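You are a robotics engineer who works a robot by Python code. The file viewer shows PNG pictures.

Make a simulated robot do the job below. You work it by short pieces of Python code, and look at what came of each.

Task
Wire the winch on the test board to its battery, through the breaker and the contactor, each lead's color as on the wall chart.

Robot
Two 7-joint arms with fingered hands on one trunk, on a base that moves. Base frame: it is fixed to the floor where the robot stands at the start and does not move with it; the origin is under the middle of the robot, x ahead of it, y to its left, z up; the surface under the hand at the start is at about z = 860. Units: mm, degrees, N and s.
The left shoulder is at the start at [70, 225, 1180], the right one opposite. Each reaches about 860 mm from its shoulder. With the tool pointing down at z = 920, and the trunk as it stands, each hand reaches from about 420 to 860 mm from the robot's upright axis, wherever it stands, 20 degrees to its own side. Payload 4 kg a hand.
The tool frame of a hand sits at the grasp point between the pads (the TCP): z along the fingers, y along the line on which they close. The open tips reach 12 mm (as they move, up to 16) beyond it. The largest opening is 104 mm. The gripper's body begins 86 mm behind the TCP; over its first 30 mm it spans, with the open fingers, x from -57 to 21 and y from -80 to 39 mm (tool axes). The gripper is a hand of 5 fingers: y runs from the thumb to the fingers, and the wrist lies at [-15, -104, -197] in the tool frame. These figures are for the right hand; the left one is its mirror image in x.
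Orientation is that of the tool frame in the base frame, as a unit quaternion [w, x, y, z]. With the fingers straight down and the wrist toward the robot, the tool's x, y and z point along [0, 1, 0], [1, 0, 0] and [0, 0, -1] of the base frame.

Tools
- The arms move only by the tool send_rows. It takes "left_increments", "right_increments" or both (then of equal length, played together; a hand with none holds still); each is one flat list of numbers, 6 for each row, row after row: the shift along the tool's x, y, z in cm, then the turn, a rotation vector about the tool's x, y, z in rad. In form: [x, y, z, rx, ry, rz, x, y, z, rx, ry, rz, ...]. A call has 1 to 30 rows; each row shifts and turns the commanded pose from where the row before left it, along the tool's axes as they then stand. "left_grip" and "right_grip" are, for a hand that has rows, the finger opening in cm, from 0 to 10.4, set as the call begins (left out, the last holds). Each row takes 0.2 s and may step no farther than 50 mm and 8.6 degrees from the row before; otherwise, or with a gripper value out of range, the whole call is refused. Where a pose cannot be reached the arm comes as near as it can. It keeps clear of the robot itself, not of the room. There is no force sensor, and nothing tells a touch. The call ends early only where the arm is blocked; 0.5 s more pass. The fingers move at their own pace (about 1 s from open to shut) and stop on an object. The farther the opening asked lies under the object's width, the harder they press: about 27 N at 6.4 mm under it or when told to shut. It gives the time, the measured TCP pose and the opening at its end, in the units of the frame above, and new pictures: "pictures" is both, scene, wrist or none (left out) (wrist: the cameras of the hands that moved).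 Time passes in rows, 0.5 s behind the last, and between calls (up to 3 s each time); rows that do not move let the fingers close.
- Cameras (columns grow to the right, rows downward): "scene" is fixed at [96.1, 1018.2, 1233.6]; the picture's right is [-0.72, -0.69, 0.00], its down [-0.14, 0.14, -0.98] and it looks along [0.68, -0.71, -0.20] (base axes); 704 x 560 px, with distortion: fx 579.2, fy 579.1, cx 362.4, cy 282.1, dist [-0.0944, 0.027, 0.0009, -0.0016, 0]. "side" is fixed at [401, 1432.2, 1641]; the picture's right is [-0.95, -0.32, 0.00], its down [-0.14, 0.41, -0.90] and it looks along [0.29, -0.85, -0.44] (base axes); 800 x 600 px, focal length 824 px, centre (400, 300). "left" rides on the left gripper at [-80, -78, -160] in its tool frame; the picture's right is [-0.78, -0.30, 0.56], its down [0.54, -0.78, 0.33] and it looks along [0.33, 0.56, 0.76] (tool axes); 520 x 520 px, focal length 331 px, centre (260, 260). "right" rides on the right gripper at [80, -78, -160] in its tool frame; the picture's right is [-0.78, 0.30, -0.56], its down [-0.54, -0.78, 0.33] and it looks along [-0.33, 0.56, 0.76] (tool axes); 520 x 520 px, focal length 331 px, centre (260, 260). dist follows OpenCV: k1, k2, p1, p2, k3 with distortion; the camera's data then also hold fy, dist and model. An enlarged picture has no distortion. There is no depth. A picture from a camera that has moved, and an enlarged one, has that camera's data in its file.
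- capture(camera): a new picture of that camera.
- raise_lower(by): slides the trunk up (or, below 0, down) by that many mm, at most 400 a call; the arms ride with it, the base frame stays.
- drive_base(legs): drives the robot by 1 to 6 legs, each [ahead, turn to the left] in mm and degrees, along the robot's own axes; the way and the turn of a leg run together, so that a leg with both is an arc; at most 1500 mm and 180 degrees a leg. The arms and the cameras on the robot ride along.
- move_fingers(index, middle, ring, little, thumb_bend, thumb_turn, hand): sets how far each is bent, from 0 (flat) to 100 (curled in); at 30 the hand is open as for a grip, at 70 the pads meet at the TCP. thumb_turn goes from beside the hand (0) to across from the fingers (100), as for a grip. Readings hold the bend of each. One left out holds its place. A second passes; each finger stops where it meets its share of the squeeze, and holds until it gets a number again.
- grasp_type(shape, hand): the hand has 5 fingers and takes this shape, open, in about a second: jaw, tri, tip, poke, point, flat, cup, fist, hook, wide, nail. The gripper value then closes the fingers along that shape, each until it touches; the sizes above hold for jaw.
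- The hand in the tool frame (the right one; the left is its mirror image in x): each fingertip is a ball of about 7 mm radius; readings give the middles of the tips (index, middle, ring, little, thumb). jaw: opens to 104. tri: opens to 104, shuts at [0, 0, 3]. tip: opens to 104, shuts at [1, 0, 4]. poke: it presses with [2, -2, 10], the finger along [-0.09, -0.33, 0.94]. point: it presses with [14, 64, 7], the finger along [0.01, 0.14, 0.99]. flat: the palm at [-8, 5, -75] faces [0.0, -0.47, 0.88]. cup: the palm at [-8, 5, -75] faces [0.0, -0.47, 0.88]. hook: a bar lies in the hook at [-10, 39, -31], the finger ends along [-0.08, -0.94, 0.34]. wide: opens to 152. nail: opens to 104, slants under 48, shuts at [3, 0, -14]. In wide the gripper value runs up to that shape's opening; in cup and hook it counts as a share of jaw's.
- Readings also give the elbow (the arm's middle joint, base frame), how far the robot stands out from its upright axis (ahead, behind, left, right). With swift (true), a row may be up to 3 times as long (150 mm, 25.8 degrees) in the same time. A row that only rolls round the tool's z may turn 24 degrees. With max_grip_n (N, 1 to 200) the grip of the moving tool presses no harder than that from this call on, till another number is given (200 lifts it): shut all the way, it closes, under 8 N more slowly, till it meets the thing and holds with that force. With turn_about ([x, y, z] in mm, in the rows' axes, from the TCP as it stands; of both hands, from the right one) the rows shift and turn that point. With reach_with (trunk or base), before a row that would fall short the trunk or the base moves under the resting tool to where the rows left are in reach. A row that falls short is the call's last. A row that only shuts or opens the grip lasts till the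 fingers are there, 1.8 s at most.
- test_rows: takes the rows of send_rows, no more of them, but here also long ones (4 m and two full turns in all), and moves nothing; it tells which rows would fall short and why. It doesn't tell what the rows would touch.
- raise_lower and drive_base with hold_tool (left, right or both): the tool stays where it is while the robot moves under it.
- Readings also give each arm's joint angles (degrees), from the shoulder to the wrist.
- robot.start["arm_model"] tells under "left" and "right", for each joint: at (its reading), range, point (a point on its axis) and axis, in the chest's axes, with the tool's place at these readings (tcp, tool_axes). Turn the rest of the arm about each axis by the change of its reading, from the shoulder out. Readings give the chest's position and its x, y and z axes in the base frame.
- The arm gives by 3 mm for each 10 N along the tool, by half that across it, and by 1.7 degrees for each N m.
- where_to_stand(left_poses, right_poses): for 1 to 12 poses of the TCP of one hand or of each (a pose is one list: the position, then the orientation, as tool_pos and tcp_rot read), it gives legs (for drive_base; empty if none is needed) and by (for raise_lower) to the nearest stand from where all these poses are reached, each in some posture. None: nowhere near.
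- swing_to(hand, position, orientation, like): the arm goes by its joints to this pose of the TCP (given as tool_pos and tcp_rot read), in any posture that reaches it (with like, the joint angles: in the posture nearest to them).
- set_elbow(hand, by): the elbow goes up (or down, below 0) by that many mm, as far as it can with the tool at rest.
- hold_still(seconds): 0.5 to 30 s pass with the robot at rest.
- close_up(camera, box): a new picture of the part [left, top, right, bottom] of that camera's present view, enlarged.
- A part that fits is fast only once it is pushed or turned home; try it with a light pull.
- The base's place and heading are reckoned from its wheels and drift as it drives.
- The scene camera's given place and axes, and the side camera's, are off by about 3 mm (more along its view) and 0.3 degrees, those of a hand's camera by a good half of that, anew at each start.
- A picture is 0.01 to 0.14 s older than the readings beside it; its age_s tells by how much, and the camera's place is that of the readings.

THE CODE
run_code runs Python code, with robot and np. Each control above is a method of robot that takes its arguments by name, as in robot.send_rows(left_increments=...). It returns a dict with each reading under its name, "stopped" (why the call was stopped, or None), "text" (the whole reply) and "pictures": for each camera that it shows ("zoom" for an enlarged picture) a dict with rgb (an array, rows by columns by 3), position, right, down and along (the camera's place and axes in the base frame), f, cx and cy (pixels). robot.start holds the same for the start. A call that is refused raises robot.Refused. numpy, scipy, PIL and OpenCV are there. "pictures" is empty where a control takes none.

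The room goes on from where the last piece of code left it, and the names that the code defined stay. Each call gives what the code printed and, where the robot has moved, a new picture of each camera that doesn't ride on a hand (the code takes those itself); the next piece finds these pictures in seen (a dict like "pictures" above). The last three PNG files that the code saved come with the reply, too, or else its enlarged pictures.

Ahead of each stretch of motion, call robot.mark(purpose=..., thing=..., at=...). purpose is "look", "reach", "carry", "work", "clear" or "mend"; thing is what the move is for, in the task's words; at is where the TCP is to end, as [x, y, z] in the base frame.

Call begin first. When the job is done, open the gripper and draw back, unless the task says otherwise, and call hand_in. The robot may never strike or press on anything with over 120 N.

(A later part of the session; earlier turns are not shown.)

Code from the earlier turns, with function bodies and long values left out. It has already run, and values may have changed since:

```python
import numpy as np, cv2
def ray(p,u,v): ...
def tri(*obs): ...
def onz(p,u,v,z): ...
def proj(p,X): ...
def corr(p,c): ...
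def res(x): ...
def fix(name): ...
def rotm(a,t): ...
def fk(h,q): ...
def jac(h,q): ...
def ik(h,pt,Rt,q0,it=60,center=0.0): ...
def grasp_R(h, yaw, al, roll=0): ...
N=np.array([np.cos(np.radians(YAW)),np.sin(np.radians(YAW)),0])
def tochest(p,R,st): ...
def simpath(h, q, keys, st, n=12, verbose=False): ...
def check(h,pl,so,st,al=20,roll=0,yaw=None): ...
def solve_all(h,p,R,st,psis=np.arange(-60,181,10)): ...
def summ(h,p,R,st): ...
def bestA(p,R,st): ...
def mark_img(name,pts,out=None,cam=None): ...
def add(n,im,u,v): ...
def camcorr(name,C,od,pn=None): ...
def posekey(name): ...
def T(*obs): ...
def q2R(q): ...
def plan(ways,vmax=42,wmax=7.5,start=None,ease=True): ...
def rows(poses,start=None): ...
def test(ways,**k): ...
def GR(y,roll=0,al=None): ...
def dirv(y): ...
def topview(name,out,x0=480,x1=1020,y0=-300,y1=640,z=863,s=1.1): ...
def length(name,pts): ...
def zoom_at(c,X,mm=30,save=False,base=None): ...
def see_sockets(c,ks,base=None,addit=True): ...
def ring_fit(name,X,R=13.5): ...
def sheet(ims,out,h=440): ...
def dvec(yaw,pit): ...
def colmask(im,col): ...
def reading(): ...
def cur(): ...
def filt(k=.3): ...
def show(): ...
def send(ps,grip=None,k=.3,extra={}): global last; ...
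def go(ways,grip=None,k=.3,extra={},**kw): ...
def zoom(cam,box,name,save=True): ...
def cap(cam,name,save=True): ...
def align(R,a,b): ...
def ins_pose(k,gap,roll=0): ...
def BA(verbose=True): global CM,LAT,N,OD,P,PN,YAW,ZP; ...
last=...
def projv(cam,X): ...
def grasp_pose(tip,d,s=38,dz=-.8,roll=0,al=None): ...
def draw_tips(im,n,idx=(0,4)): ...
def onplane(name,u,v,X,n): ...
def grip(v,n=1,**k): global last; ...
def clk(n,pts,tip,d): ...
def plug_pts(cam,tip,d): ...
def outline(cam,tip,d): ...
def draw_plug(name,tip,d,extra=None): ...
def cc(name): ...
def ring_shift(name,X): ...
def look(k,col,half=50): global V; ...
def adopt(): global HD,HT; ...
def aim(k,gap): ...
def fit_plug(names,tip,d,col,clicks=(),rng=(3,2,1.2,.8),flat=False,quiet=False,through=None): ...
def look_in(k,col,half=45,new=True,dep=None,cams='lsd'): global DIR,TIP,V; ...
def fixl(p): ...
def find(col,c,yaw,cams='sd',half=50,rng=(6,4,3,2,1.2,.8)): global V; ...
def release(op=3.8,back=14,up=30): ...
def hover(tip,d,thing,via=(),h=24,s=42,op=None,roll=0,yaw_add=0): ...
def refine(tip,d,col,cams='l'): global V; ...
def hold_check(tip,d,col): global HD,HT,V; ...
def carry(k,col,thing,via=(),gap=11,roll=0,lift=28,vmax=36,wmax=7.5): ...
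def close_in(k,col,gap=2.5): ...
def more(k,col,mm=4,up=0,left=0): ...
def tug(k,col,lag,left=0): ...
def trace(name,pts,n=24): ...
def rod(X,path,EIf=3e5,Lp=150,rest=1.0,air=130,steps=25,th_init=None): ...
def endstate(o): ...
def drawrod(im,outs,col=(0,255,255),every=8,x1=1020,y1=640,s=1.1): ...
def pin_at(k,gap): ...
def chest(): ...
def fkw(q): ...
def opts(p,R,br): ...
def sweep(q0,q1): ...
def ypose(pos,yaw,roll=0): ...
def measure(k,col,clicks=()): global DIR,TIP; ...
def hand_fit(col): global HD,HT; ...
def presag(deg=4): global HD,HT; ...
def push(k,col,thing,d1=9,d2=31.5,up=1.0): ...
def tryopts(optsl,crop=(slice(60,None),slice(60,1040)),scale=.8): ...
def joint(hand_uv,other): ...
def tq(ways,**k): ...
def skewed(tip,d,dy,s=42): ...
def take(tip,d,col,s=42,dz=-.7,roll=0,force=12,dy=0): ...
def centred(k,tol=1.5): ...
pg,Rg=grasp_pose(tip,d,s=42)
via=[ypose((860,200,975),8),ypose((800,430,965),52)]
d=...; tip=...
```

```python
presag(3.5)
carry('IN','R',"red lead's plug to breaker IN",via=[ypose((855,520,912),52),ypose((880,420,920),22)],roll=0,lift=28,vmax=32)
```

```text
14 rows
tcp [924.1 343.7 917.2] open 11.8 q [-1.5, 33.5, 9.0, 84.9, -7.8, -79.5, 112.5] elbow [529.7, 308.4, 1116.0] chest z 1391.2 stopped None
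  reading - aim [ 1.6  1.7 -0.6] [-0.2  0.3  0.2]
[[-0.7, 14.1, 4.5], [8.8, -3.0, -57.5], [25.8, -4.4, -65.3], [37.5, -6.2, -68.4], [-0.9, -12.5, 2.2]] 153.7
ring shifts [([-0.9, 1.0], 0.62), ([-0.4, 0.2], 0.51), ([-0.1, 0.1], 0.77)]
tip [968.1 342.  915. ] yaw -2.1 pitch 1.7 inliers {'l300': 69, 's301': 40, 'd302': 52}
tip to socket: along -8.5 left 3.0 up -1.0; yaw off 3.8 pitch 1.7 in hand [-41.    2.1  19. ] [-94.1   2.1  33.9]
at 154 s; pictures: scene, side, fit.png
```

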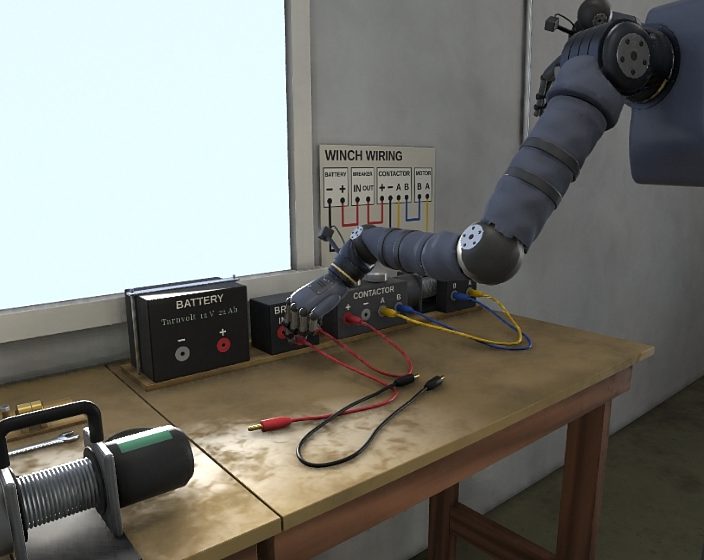

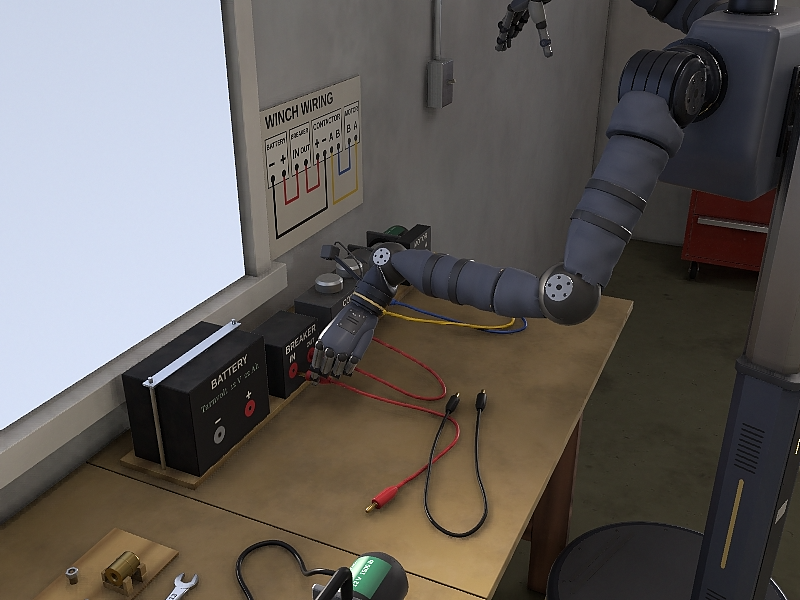

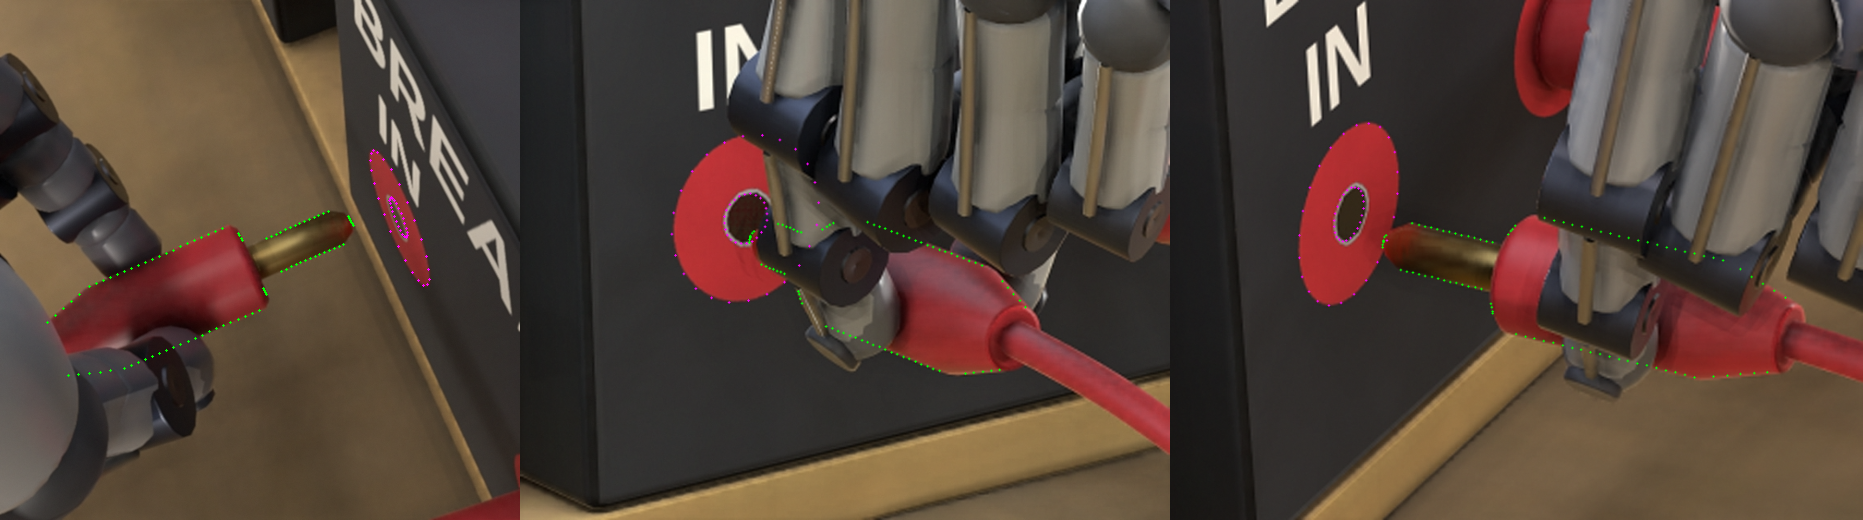

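```python
close_in('IN','R')
print(centred('IN'))
if centred('IN'): lag=push('IN','R',"red lead's plug into breaker IN",d2=31)
```

```text
tcp [929.3 343.2 918. ] open 11.8 q [-1.0, 34.9, 8.3, 84.1, -5.8, -78.1, 108.8] elbow [532.1, 314.5, 1118.9] chest z 1391.2 stopped None
  reading - aim [ 0.5  1.3 -2. ] [ 0.1 -0.   0.1]
[[-0.7, 14.1, 4.5], [8.8, -3.0, -57.5], [25.8, -4.4, -65.3], [37.5, -6.2, -68.4], [-0.9, -12.5, 2.2]] 154.4
ring shifts [([-0.2, 1.5], 0.54), ([-0.4, 0.0], 0.44), ([0.0, 0.2], 0.74)]
tip [974.  338.4 915.9] yaw -5.7 pitch 0.8 inliers {'l303': 73, 's304': 39, 'd305': 58}
tip to socket: along -2.2 left -0.0 up -0.0; yaw off 0.2 pitch 0.8 in hand [-41.2   2.1  19.2] [-94.5   2.5  32.5]
True
tcp [938.4 341.2 920.8] open 11.6 q [1.4, 35.1, 7.5, 82.0, -5.6, -78.2, 107.5] elbow [544.7, 309.7, 1122.5] chest z 1391.2 stopped None
  reading - aim [-1.6  0.2  0.2] [ 0.1 -0.2  0. ]
lag 2.0
tcp [954.9 338.8 920.3] open 10.2 q [5.9, 35.7, 5.0, 77.4, -5.3, -78.2, 107.4] elbow [563.1, 302.0, 1126.8] chest z 1390.5 stopped None
  reading - aim [-7.   0.1 -1.3] [0.3 0.4 0.5]
lag 7.3
[[0.0, 14.3, 4.6], [7.8, -1.8, -58.6], [25.8, -4.4, -65.3], [36.4, -5.8, -70.2], [0.1, -10.1, 1.8]] 157.4
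tip [996.2 335.8 915.5] yaw -6.6 pitch -1.1 inliers {'l306': 31, 's307': 34, 'd308': 18}
depth 20.1; yaw off -0.7 pitch -1.1 in hand [-30.5   1.5  16.9]
at 157 s; pictures: scene, side, fit.png
```

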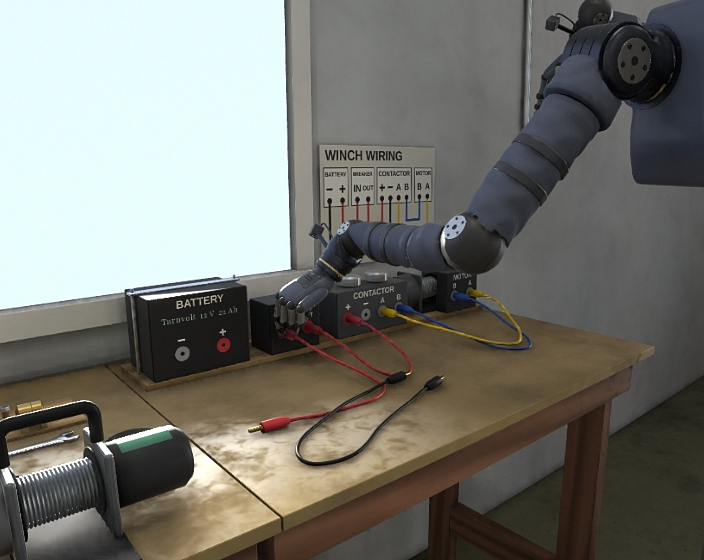

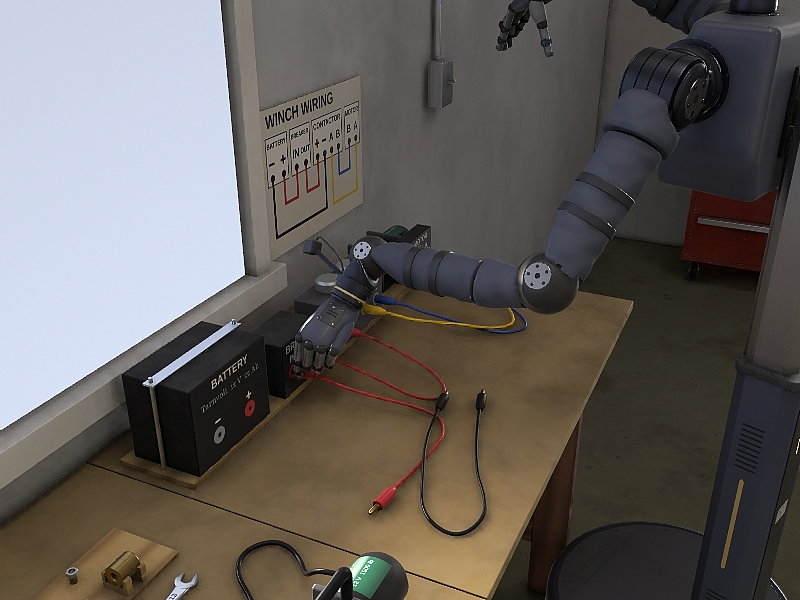

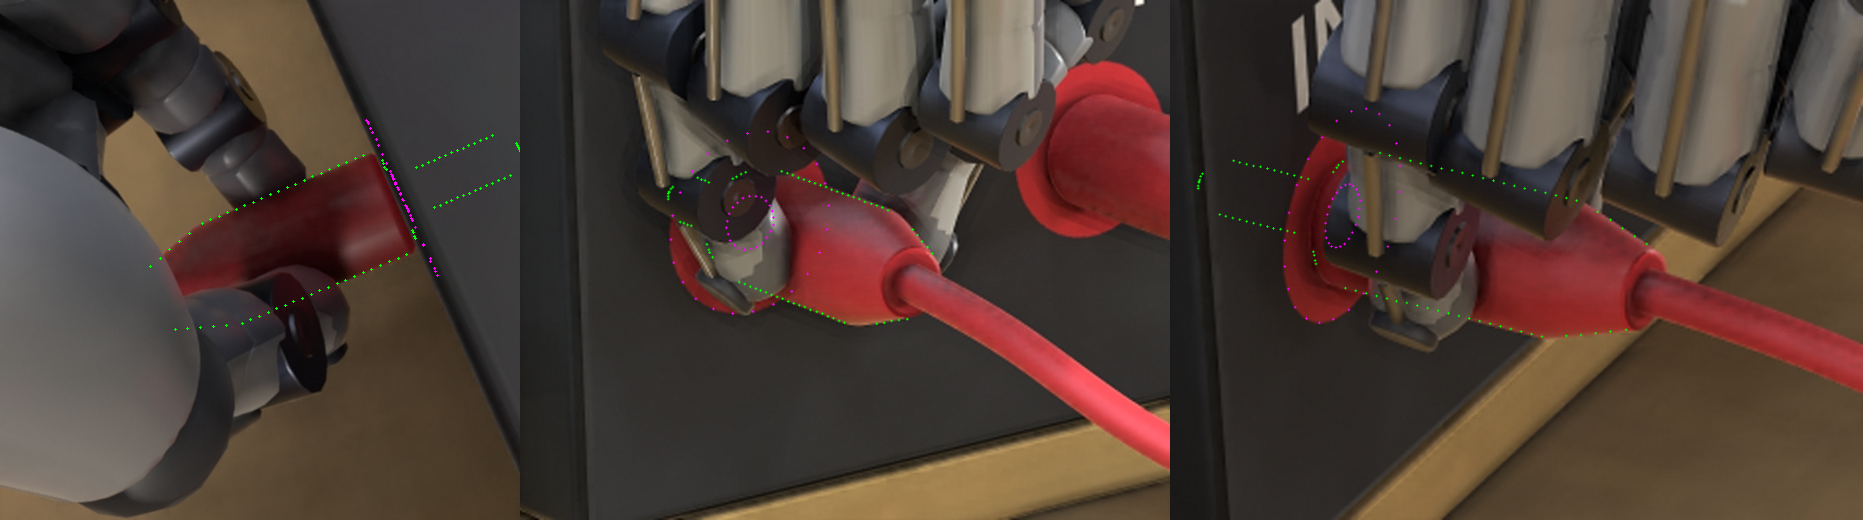

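```python
tug('IN','R',lag+.5)
tip,d=find('R',(735,541),64);print(tip,d,np.degrees(np.arctan2(d[1],d[0])))
zoom('side',[200,230,660,575],'d11',save=True);base=topview('d11','top',x0=440)
```

```text
tcp [953. 339. 921.] open 11.8 q [4.0, 35.7, 5.9, 79.6, -5.2, -78.1, 107.7] elbow [554.4, 307.3, 1125.8] chest z 1390.3 stopped None
  reading - aim [ 2.4 -0.9 -0.6] [ 0.  -0.1  0. ]
[[-0.9, 15.1, 4.4], [7.8, -1.8, -58.6], [25.8, -4.4, -65.3], [36.4, -5.8, -70.2], [-0.2, -11.4, 3.0]] 158.4
tip [996.2 336.6 915.3] yaw -4.5 pitch -1.7 inliers {'l309': 31, 's310': 37, 'd311': 18}
depth 20.0; yaw off 1.4 pitch -1.7 in hand [-41.    2.5  20.8]
tip [745.7 578.5 869.8] yaw 65.5 pitch 0.0 inliers {'s312': 16, 'd313': 29}
[745.7 578.5 869.8] [0.4 0.9 0. ] 65.4861178945848
at 158 s; pictures: scene, side, fit.png, d11.png, top.png
```

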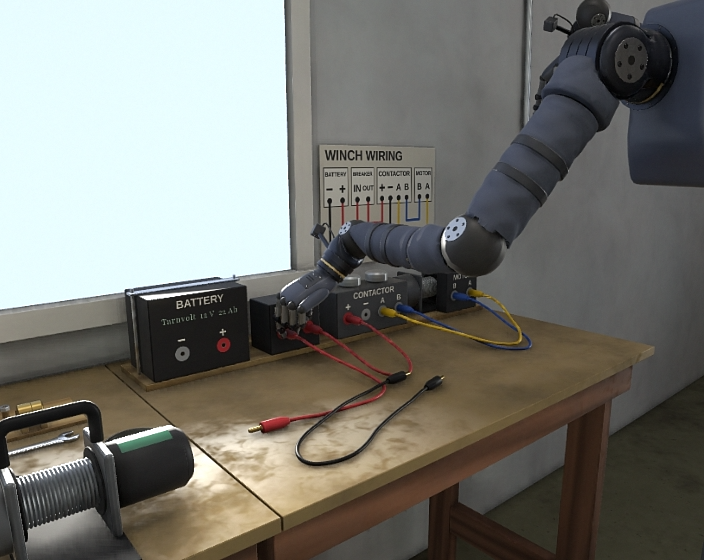

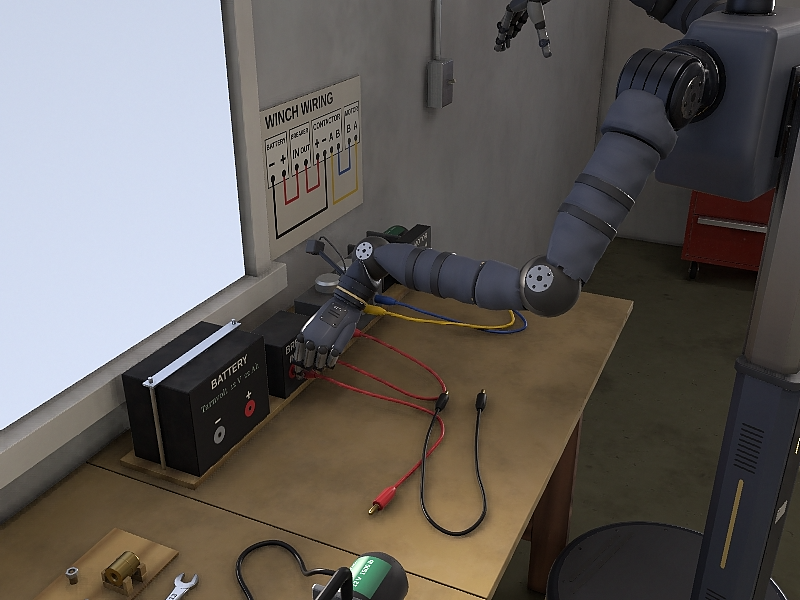

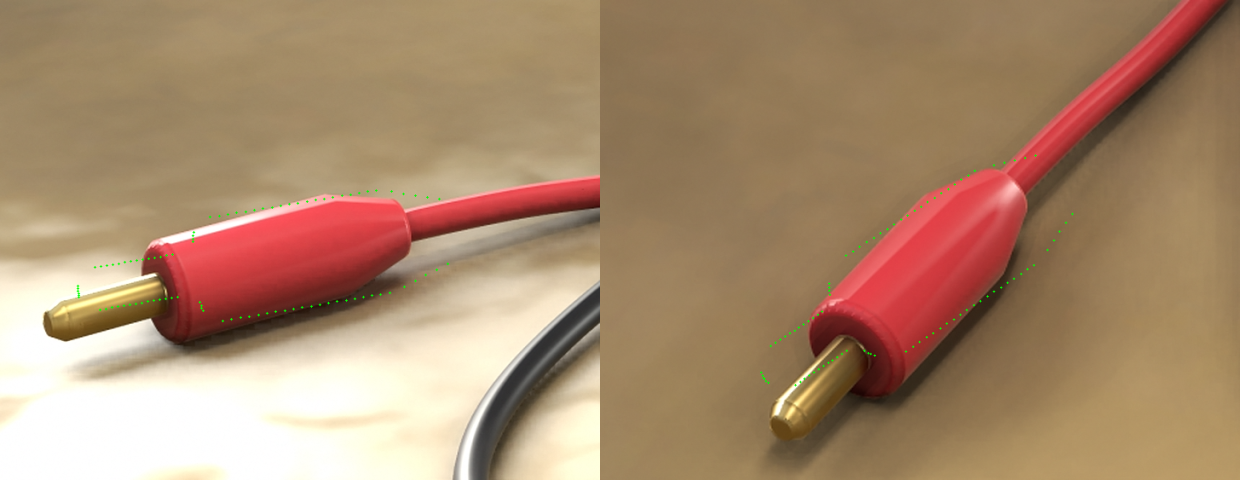

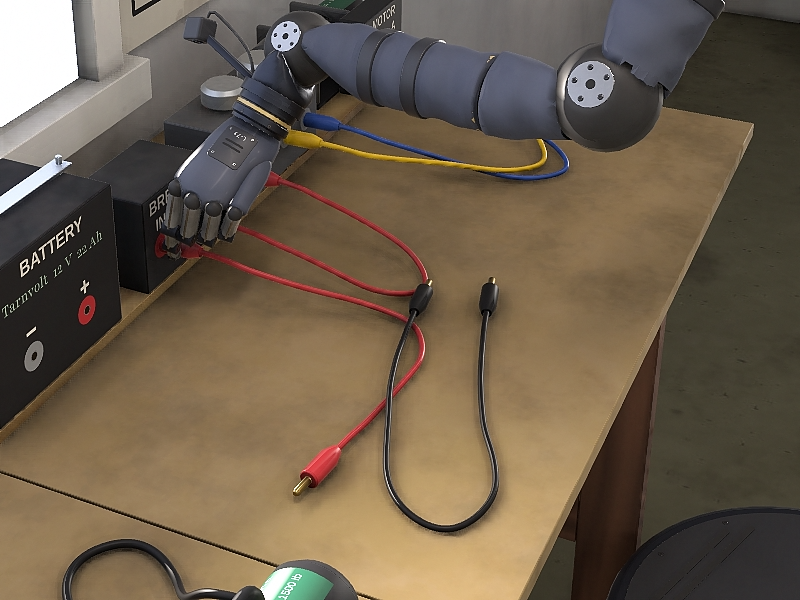

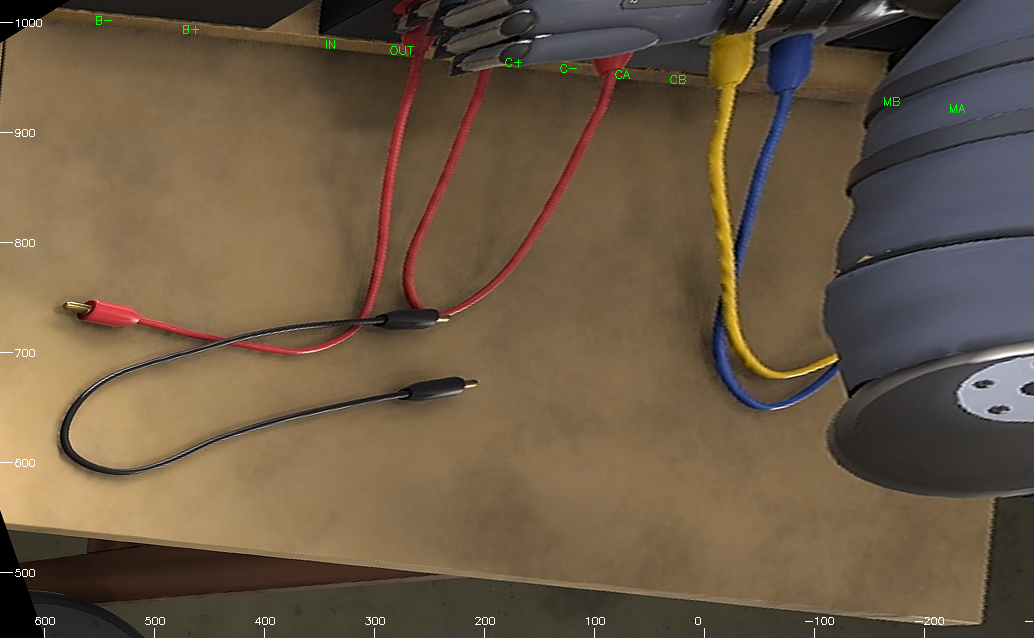

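```python
tip,d=find('R',(737,552),80);print(tip,d,np.degrees(np.arctan2(d[1],d[0])))
pg,Rg=grasp_pose(tip,d,s=42)
print(pg);opts(pg,Rg,-1)
p,R=cur()
via=[ypose((860,430,965),35)]
print(tq([(p-14*N+[0,0,30],R)]+via+[(pg+[0,0,49],Rg),(pg+[0,0,24],Rg),(pg,Rg)],vmax=40))
zoom_at('d',np.array([730,280,868.]),90,True)
```

```text
tip [739.5 589.5 869.7] yaw 78.6 pitch 0.0 inliers {'s314': 32, 'd315': 77}
[739.5 589.5 869.7] [0.2 1.  0. ] 78.59246170626595
[730.9 546.7 872.6]
  psi -20 m 23 [ 15  22  62  57 -46 -92 140] [ 576.  240. 1103.]
  psi 0 m 17 [  6  27  47  57 -27 -98 148] [ 551.  279. 1107.]
  psi 20 m 14 [  -1   35   33   57   -8 -101  157] [ 535.  319. 1124.]
  psi 40 m 4 [  -6   43   19   57   11 -101  167] [ 532.  357. 1151.]
  psi 100 m 1 [   5   69  -45   57   65  -83 -170] [ 590.  412. 1259.]
  psi 120 m 4 [  31   73  -87   57   82  -74 -168] [ 625.  403. 1289.]
  psi 140 m 4 [  58   70 -130   57   99  -64 -168] [ 660.  381. 1310.]
(16, 'every row is in reach')
at 158 s; pictures: scene, side, fit.png, d316.png
```

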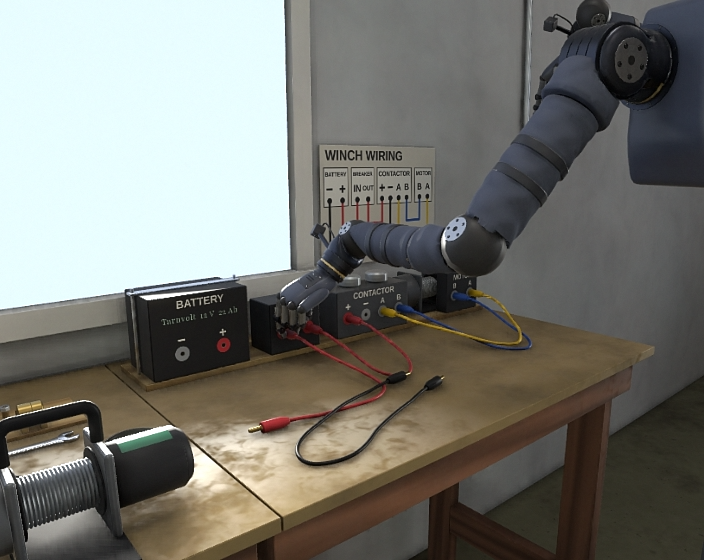

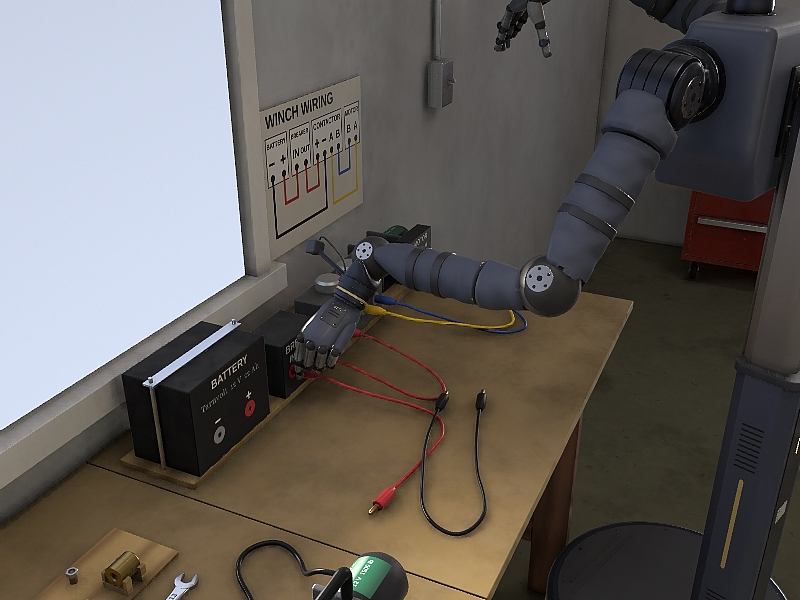

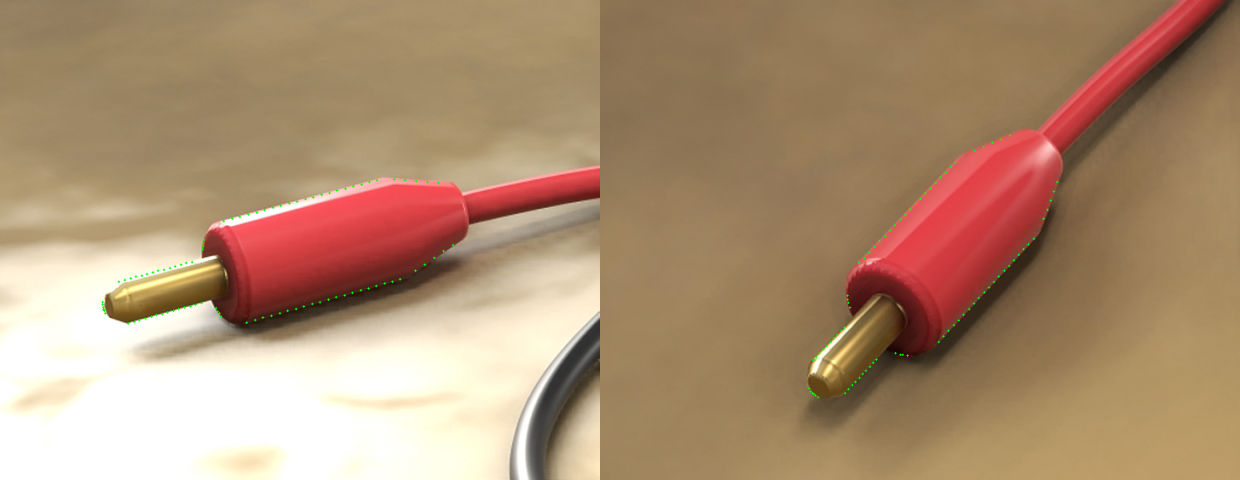

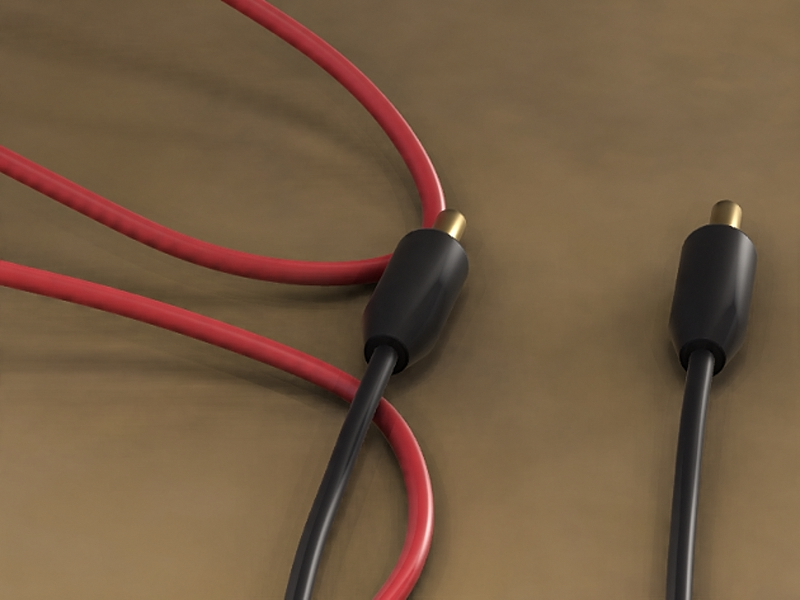

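```python
release(op=3.8)
look_in('IN','R',dep=20,cams='sd')
if hover(tip,d,"red lead's other plug (for battery +)",via=via):
    tip,d=refine(tip,d,'R')
```

```text
tcp [936.6 341.5 952.4] open 37.2 q [0.0, 37.0, 9.2, 88.0, -3.3, -83.4, 106.0] elbow [545.0, 321.5, 1126.7] chest z 1390.4 stopped None
  reading - aim [-0.1  0.2  0.8] [ 0.1 -0.1 -0.1]
tip [995.6 336.4 915.7] yaw -5.4 pitch -0.8 inliers {'s317': 35, 'd318': 39}
depth 19.4; yaw off 0.5 pitch -0.8 in hand [-44.    2.6  53.5]
tcp [729.4 547.1 896.7] open 36.8 q [0.7, 31.1, 41.0, 62.5, -17.1, -103.9, 150.9] elbow [532.4, 303.8, 1113.3] chest z 1390.3 stopped None
  reading - aim [-1.5  0.4  0.1] [0.  0.1 0.3]
tip [742.5 587.4 869.8] yaw 77.6 pitch -0.0 inliers {'l319': 76}
moved by [ 3.  -2.1  0. ]
at 164 s; pictures: scene, side, fit.png
```

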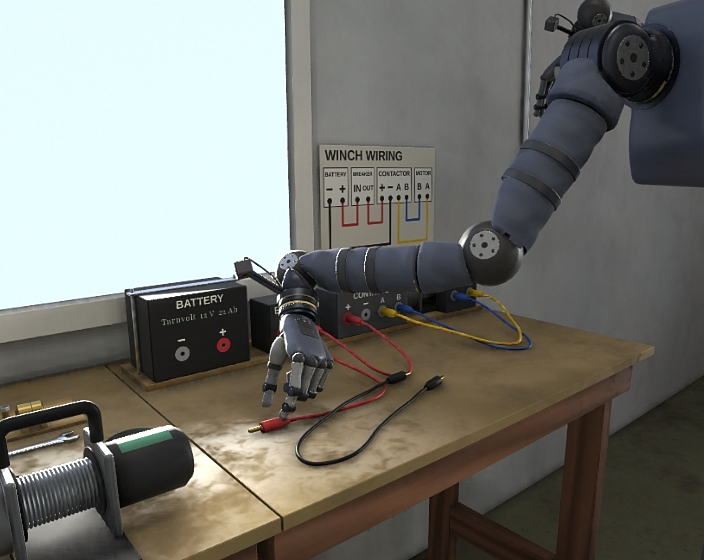

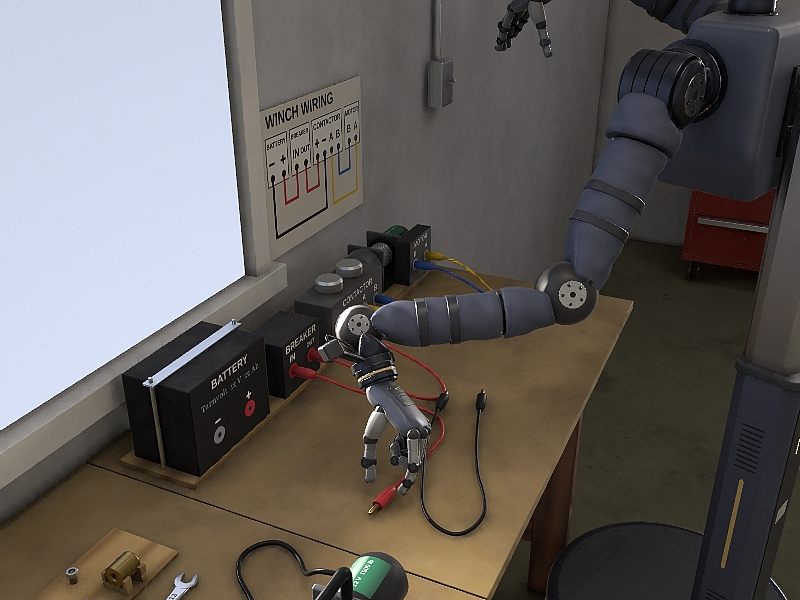

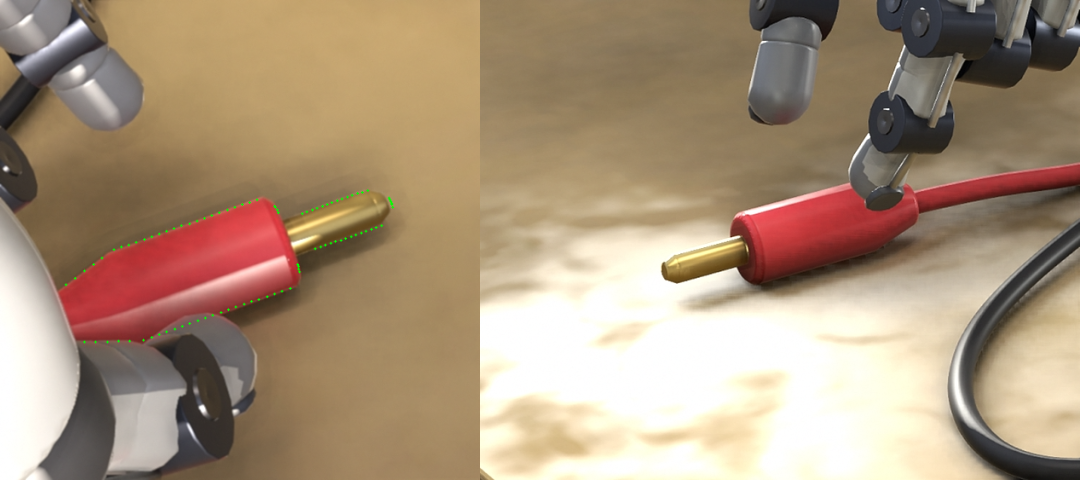

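```python
take(tip+[-.5,0,0],d,'R')
```

```text
tcp [732.1 544.1 873.1] open 36.8 q [2.3, 30.5, 39.7, 57.7, -17.9, -99.9, 152.3] elbow [539.6, 298.2, 1114.9] chest z 1390.3 stopped None
  reading - aim [-0.5 -0.6  0.4] [-0.   0.   0.2]
tcp [732.5 544.6 873.6] open 9.8 q [2.3, 30.6, 39.8, 57.8, -17.9, -100.0, 152.2] elbow [540.1, 299.9, 1112.0] chest z 1390.3 stopped None
  reading - aim [ 0.  -0.  -0.6] [0.1 0.1 0.2]
[[-3.6, 9.2, 3.8], [7.6, -4.3, -57.4], [24.7, -5.7, -64.4], [37.5, -6.1, -69.1], [-0.3, -15.6, 3.1]] [68.0, 100.0, 100.0, 100.0, 63.0, 100.0] 167.8
tip [741.3 592.2 869.8] yaw 79.9 pitch 0.0 inliers {'l321': 17}
in hand [-42.    1.6  24.3] [-90.6   4.   42.2]
tip [742.3 591.6 871.1] yaw 79.3 pitch -0.3 inliers {'l321': 14, 's322': 25, 'd323': 10}
in hand [-42.2   0.5  23. ] [-90.4   3.   42.7]
at 168 s; pictures: scene, side, fit.png
```

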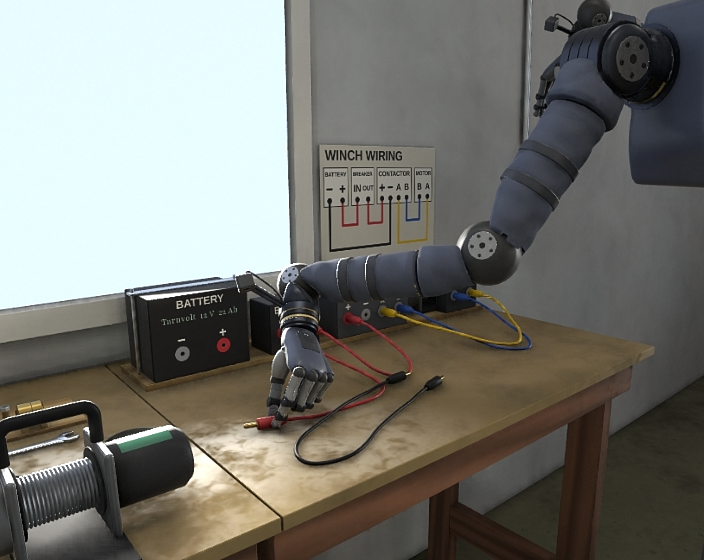

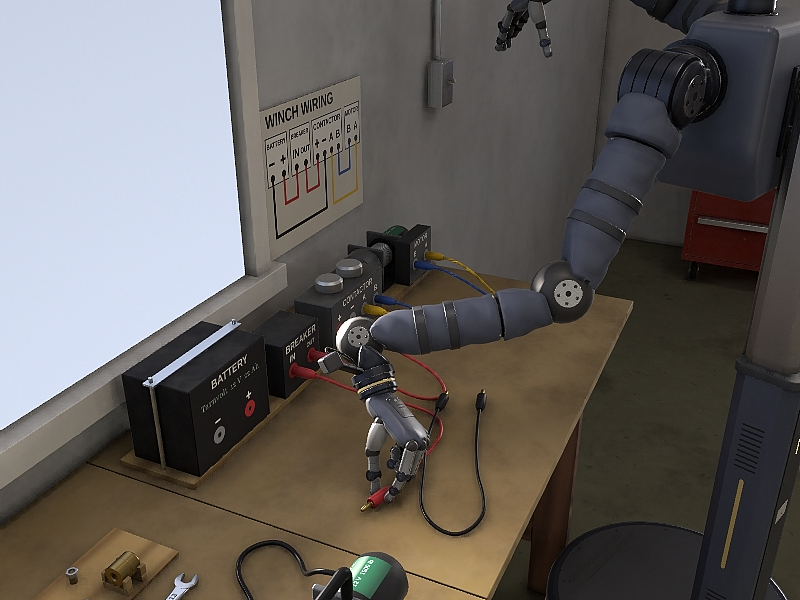

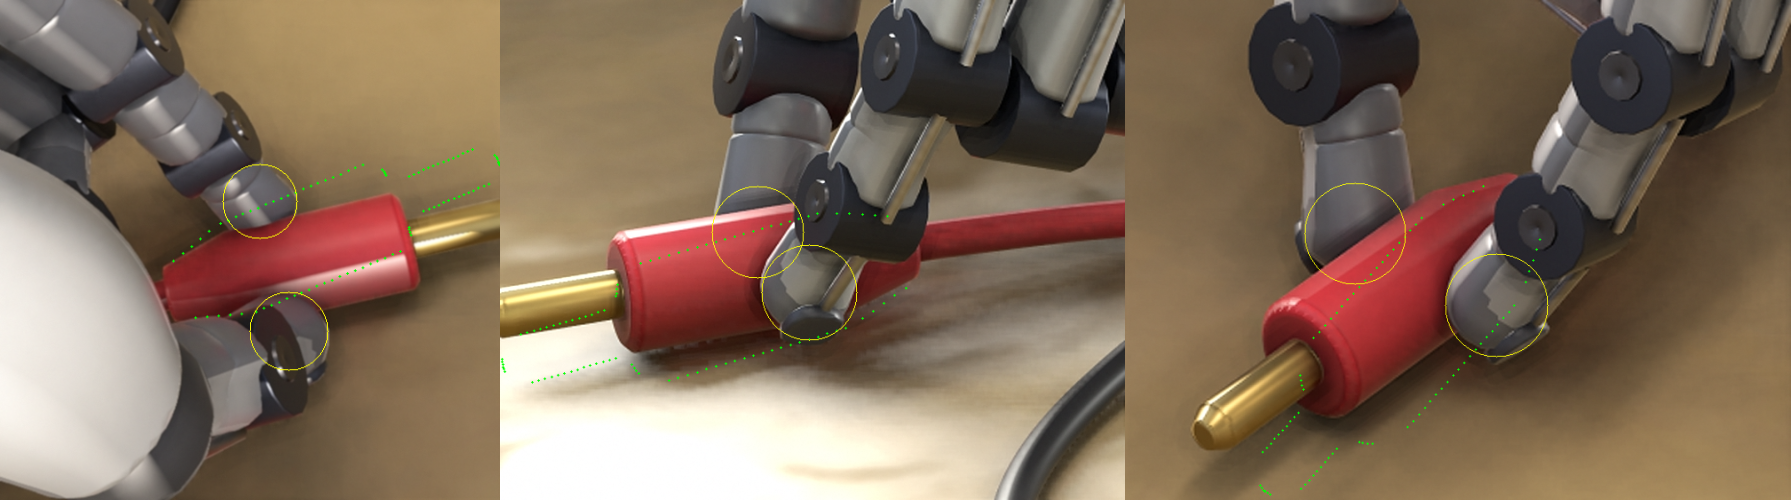

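```python
p,R=cur()
V=[v for v in [zoom_at(c,p+R@np.array([-15,-3,10.]),50) for c in 'lsd'] if v]
HT0=np.array([-41,-7,21.]);HD0=np.array([-.9,-.12,.42]);HD0/=np.linalg.norm(HD0)
t,dd=fit_plug(V,p+R@HT0,R@HD0,'R',rng=(6,4,3,2,1.2,.8));HT,HD=R.T@(t-p),R.T@dd;print(HT,HD)
sheet([draw_tips(draw_plug(n,t,dd),n) for n in V],'fit',500)
ft=np.array(last['left_fingertips'])
for i in (0,4):
    e=ft[i]-HT;print('along',e@HD,'radial',e-(e@HD)*HD,np.linalg.norm(e-(e@HD)*HD))
```

```text
tip [752.3 588.1 871.3] yaw 69.5 pitch 1.1 inliers {'l324': 67, 's325': 31, 'd326': 75}
[-41.1 -10.   22.2] [-0.9 -0.1  0.4]
along -44.103328325705554 radial [-2.4 13.  -0.8] 13.206867363424593
along -43.847910514794016 radial [  1.2 -11.8  -1.6] 11.957697056764953
at 168 s; pictures: fit.png
```

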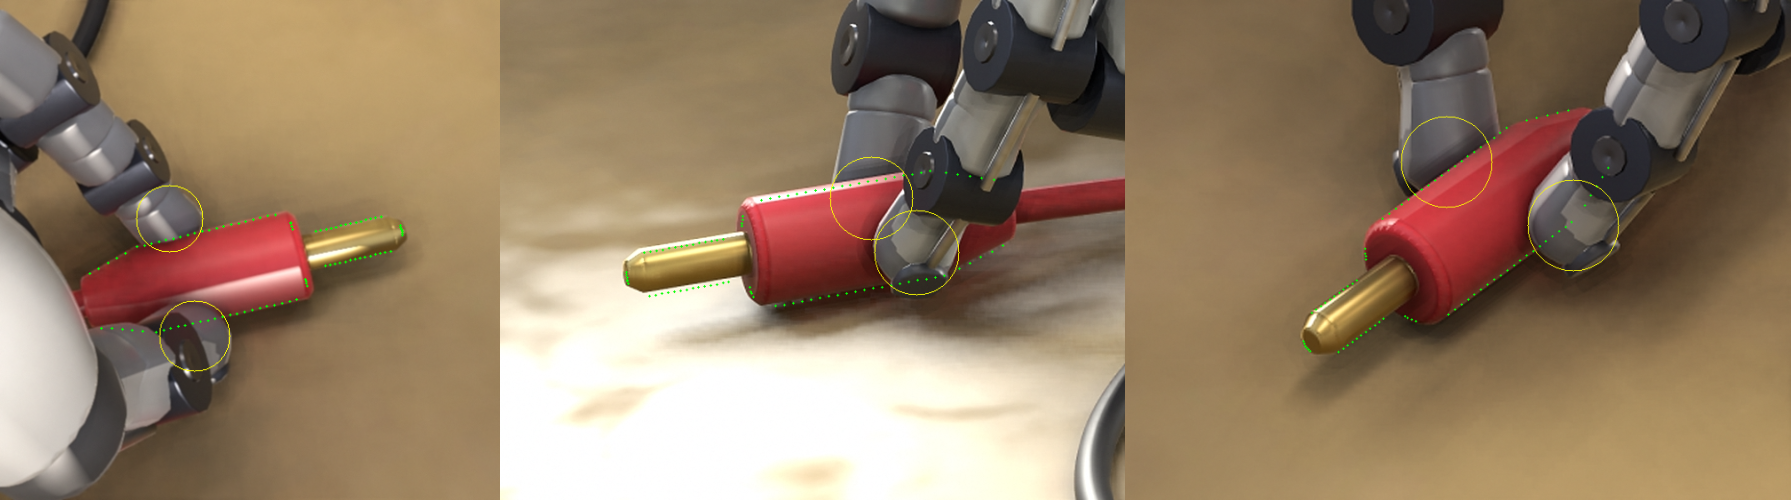

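```python
presag(3.5)
carry('B+','R',"red lead's plug to battery +",via=[ypose((805,545,912),55),ypose((875,500,920),20)],roll=0,lift=28,vmax=32)
```

```text
14 rows
tcp [931.1 477.4 918.1] open 9.7 q [-1.2, 41.0, 18.1, 69.2, -1.1, -69.3, 106.1] elbow [546.3, 345.0, 1143.4] chest z 1389.3 stopped None
  reading - aim [-0.7  0.6 -1.6] [ 0.  -0.1 -0.2]
[[-4.5, 9.2, 5.0], [7.8, -2.5, -58.2], [25.2, -4.7, -65.9], [36.8, -5.2, -69.8], [-3.5, -17.8, 3.5]] 171.2
ring shifts [([0.6, -0.9], 0.56), ([-0.3, 0.2], 0.47), ([-0.1, -0.1], 0.76)]
tip [980.9 473.5 916.3] yaw 1.4 pitch -0.0 inliers {'l327': 76, 's328': 34, 'd329': 61}
tip to socket: along -9.2 left 5.1 up 0.4; yaw off 7.3 pitch -0.0 in hand [-45.   -5.4  19.9] [-93.7  -1.4  35. ]
at 171 s; pictures: scene, side, fit.png
```

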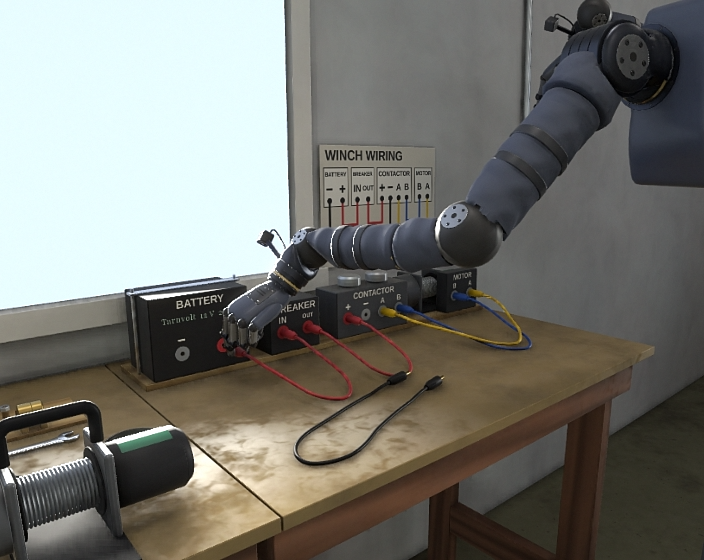

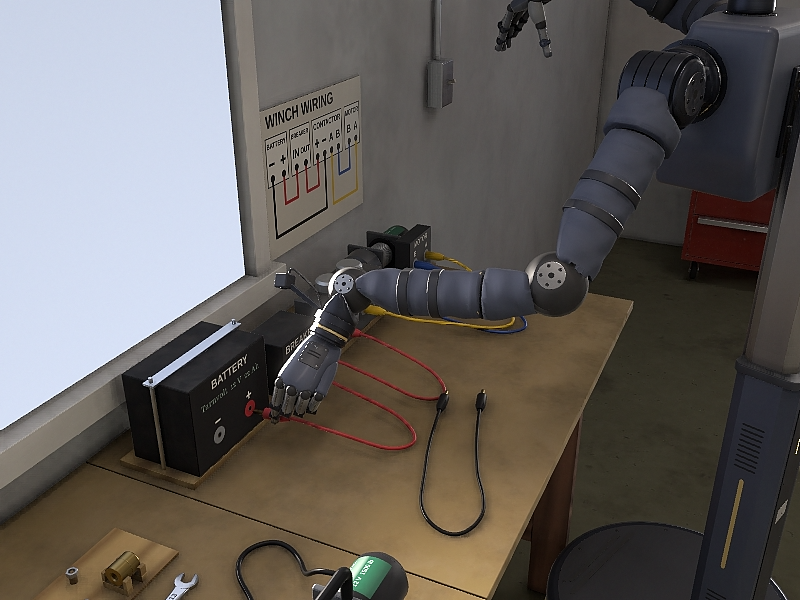

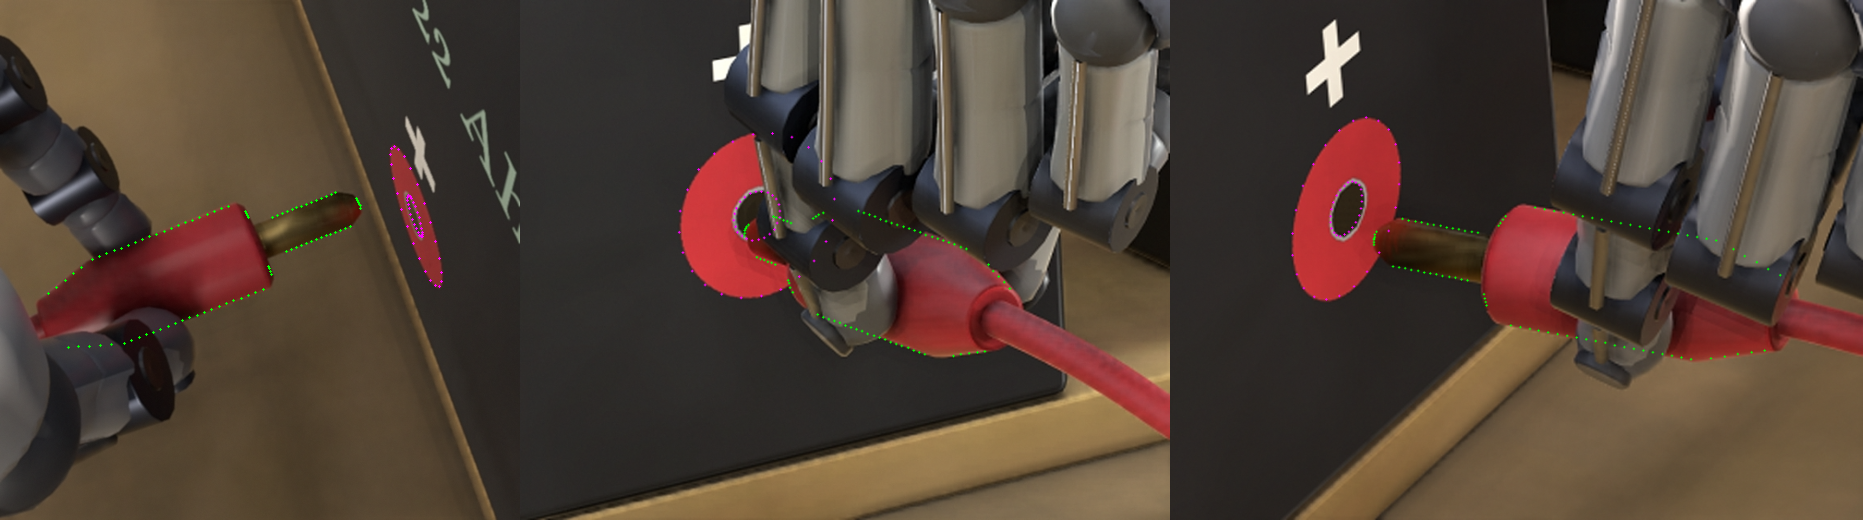

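```python
close_in('B+','R')
print(centred('B+'))
if centred('B+'): lag=push('B+','R',"red lead's plug into battery +",d2=31)
```

```text
tcp [938.  476.9 917.6] open 9.7 q [-3.1, 42.4, 18.2, 69.2, 2.4, -63.8, 100.5] elbow [538.9, 353.5, 1148.5] chest z 1389.3 stopped None
  reading - aim [-0.6 -0.5 -1.2] [ 0.   0.1 -0.1]
[[-4.5, 9.2, 5.0], [7.8, -2.5, -58.2], [25.2, -4.7, -65.9], [36.8, -5.2, -69.8], [-3.5, -17.8, 3.5]] 172.4
ring shifts [([0.5, -1.9], 0.56), ([-0.2, 0.0], 0.39), ([0.1, 0.0], 0.74)]
tip [987.5 467.1 916.3] yaw -5.7 pitch 0.2 inliers {'l330': 79, 's331': 19, 'd332': 52}
tip to socket: along -2.0 left -0.6 up 0.4; yaw off 0.2 pitch 0.2 in hand [-45.7  -6.   19.7] [-93.8  -1.1  34.7]
True
tcp [947.5 476.9 918.9] open 9.7 q [0.0, 42.5, 16.7, 66.0, 1.8, -63.1, 100.0] elbow [552.5, 346.1, 1148.3] chest z 1389.0 stopped None
  reading - aim [-2.1 -0.2  0.4] [0.1 0.  0.1]
lag 1.5
tcp [964.3 475.6 919.3] open 7.1 q [5.4, 42.8, 14.5, 61.1, 1.1, -62.5, 98.7] elbow [573.7, 339.0, 1152.4] chest z 1389.3 stopped None
  reading - aim [-7.2  0.8 -0.2] [0.1 0.5 0.3]
lag 6.7
[[-0.9, 9.5, 3.5], [7.8, -2.5, -58.2], [25.6, -3.2, -65.7], [36.8, -5.2, -69.8], [1.3, -14.9, 1.5]] 175.0
tip [1009.6  465.   916. ] yaw -7.0 pitch 0.3 inliers {'l333': 25, 's334': 21, 'd335': 13}
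depth 20.2; yaw off -1.1 pitch 0.3 in hand [-35.2  -6.3  16.8]
at 175 s; pictures: scene, side, fit.png
```

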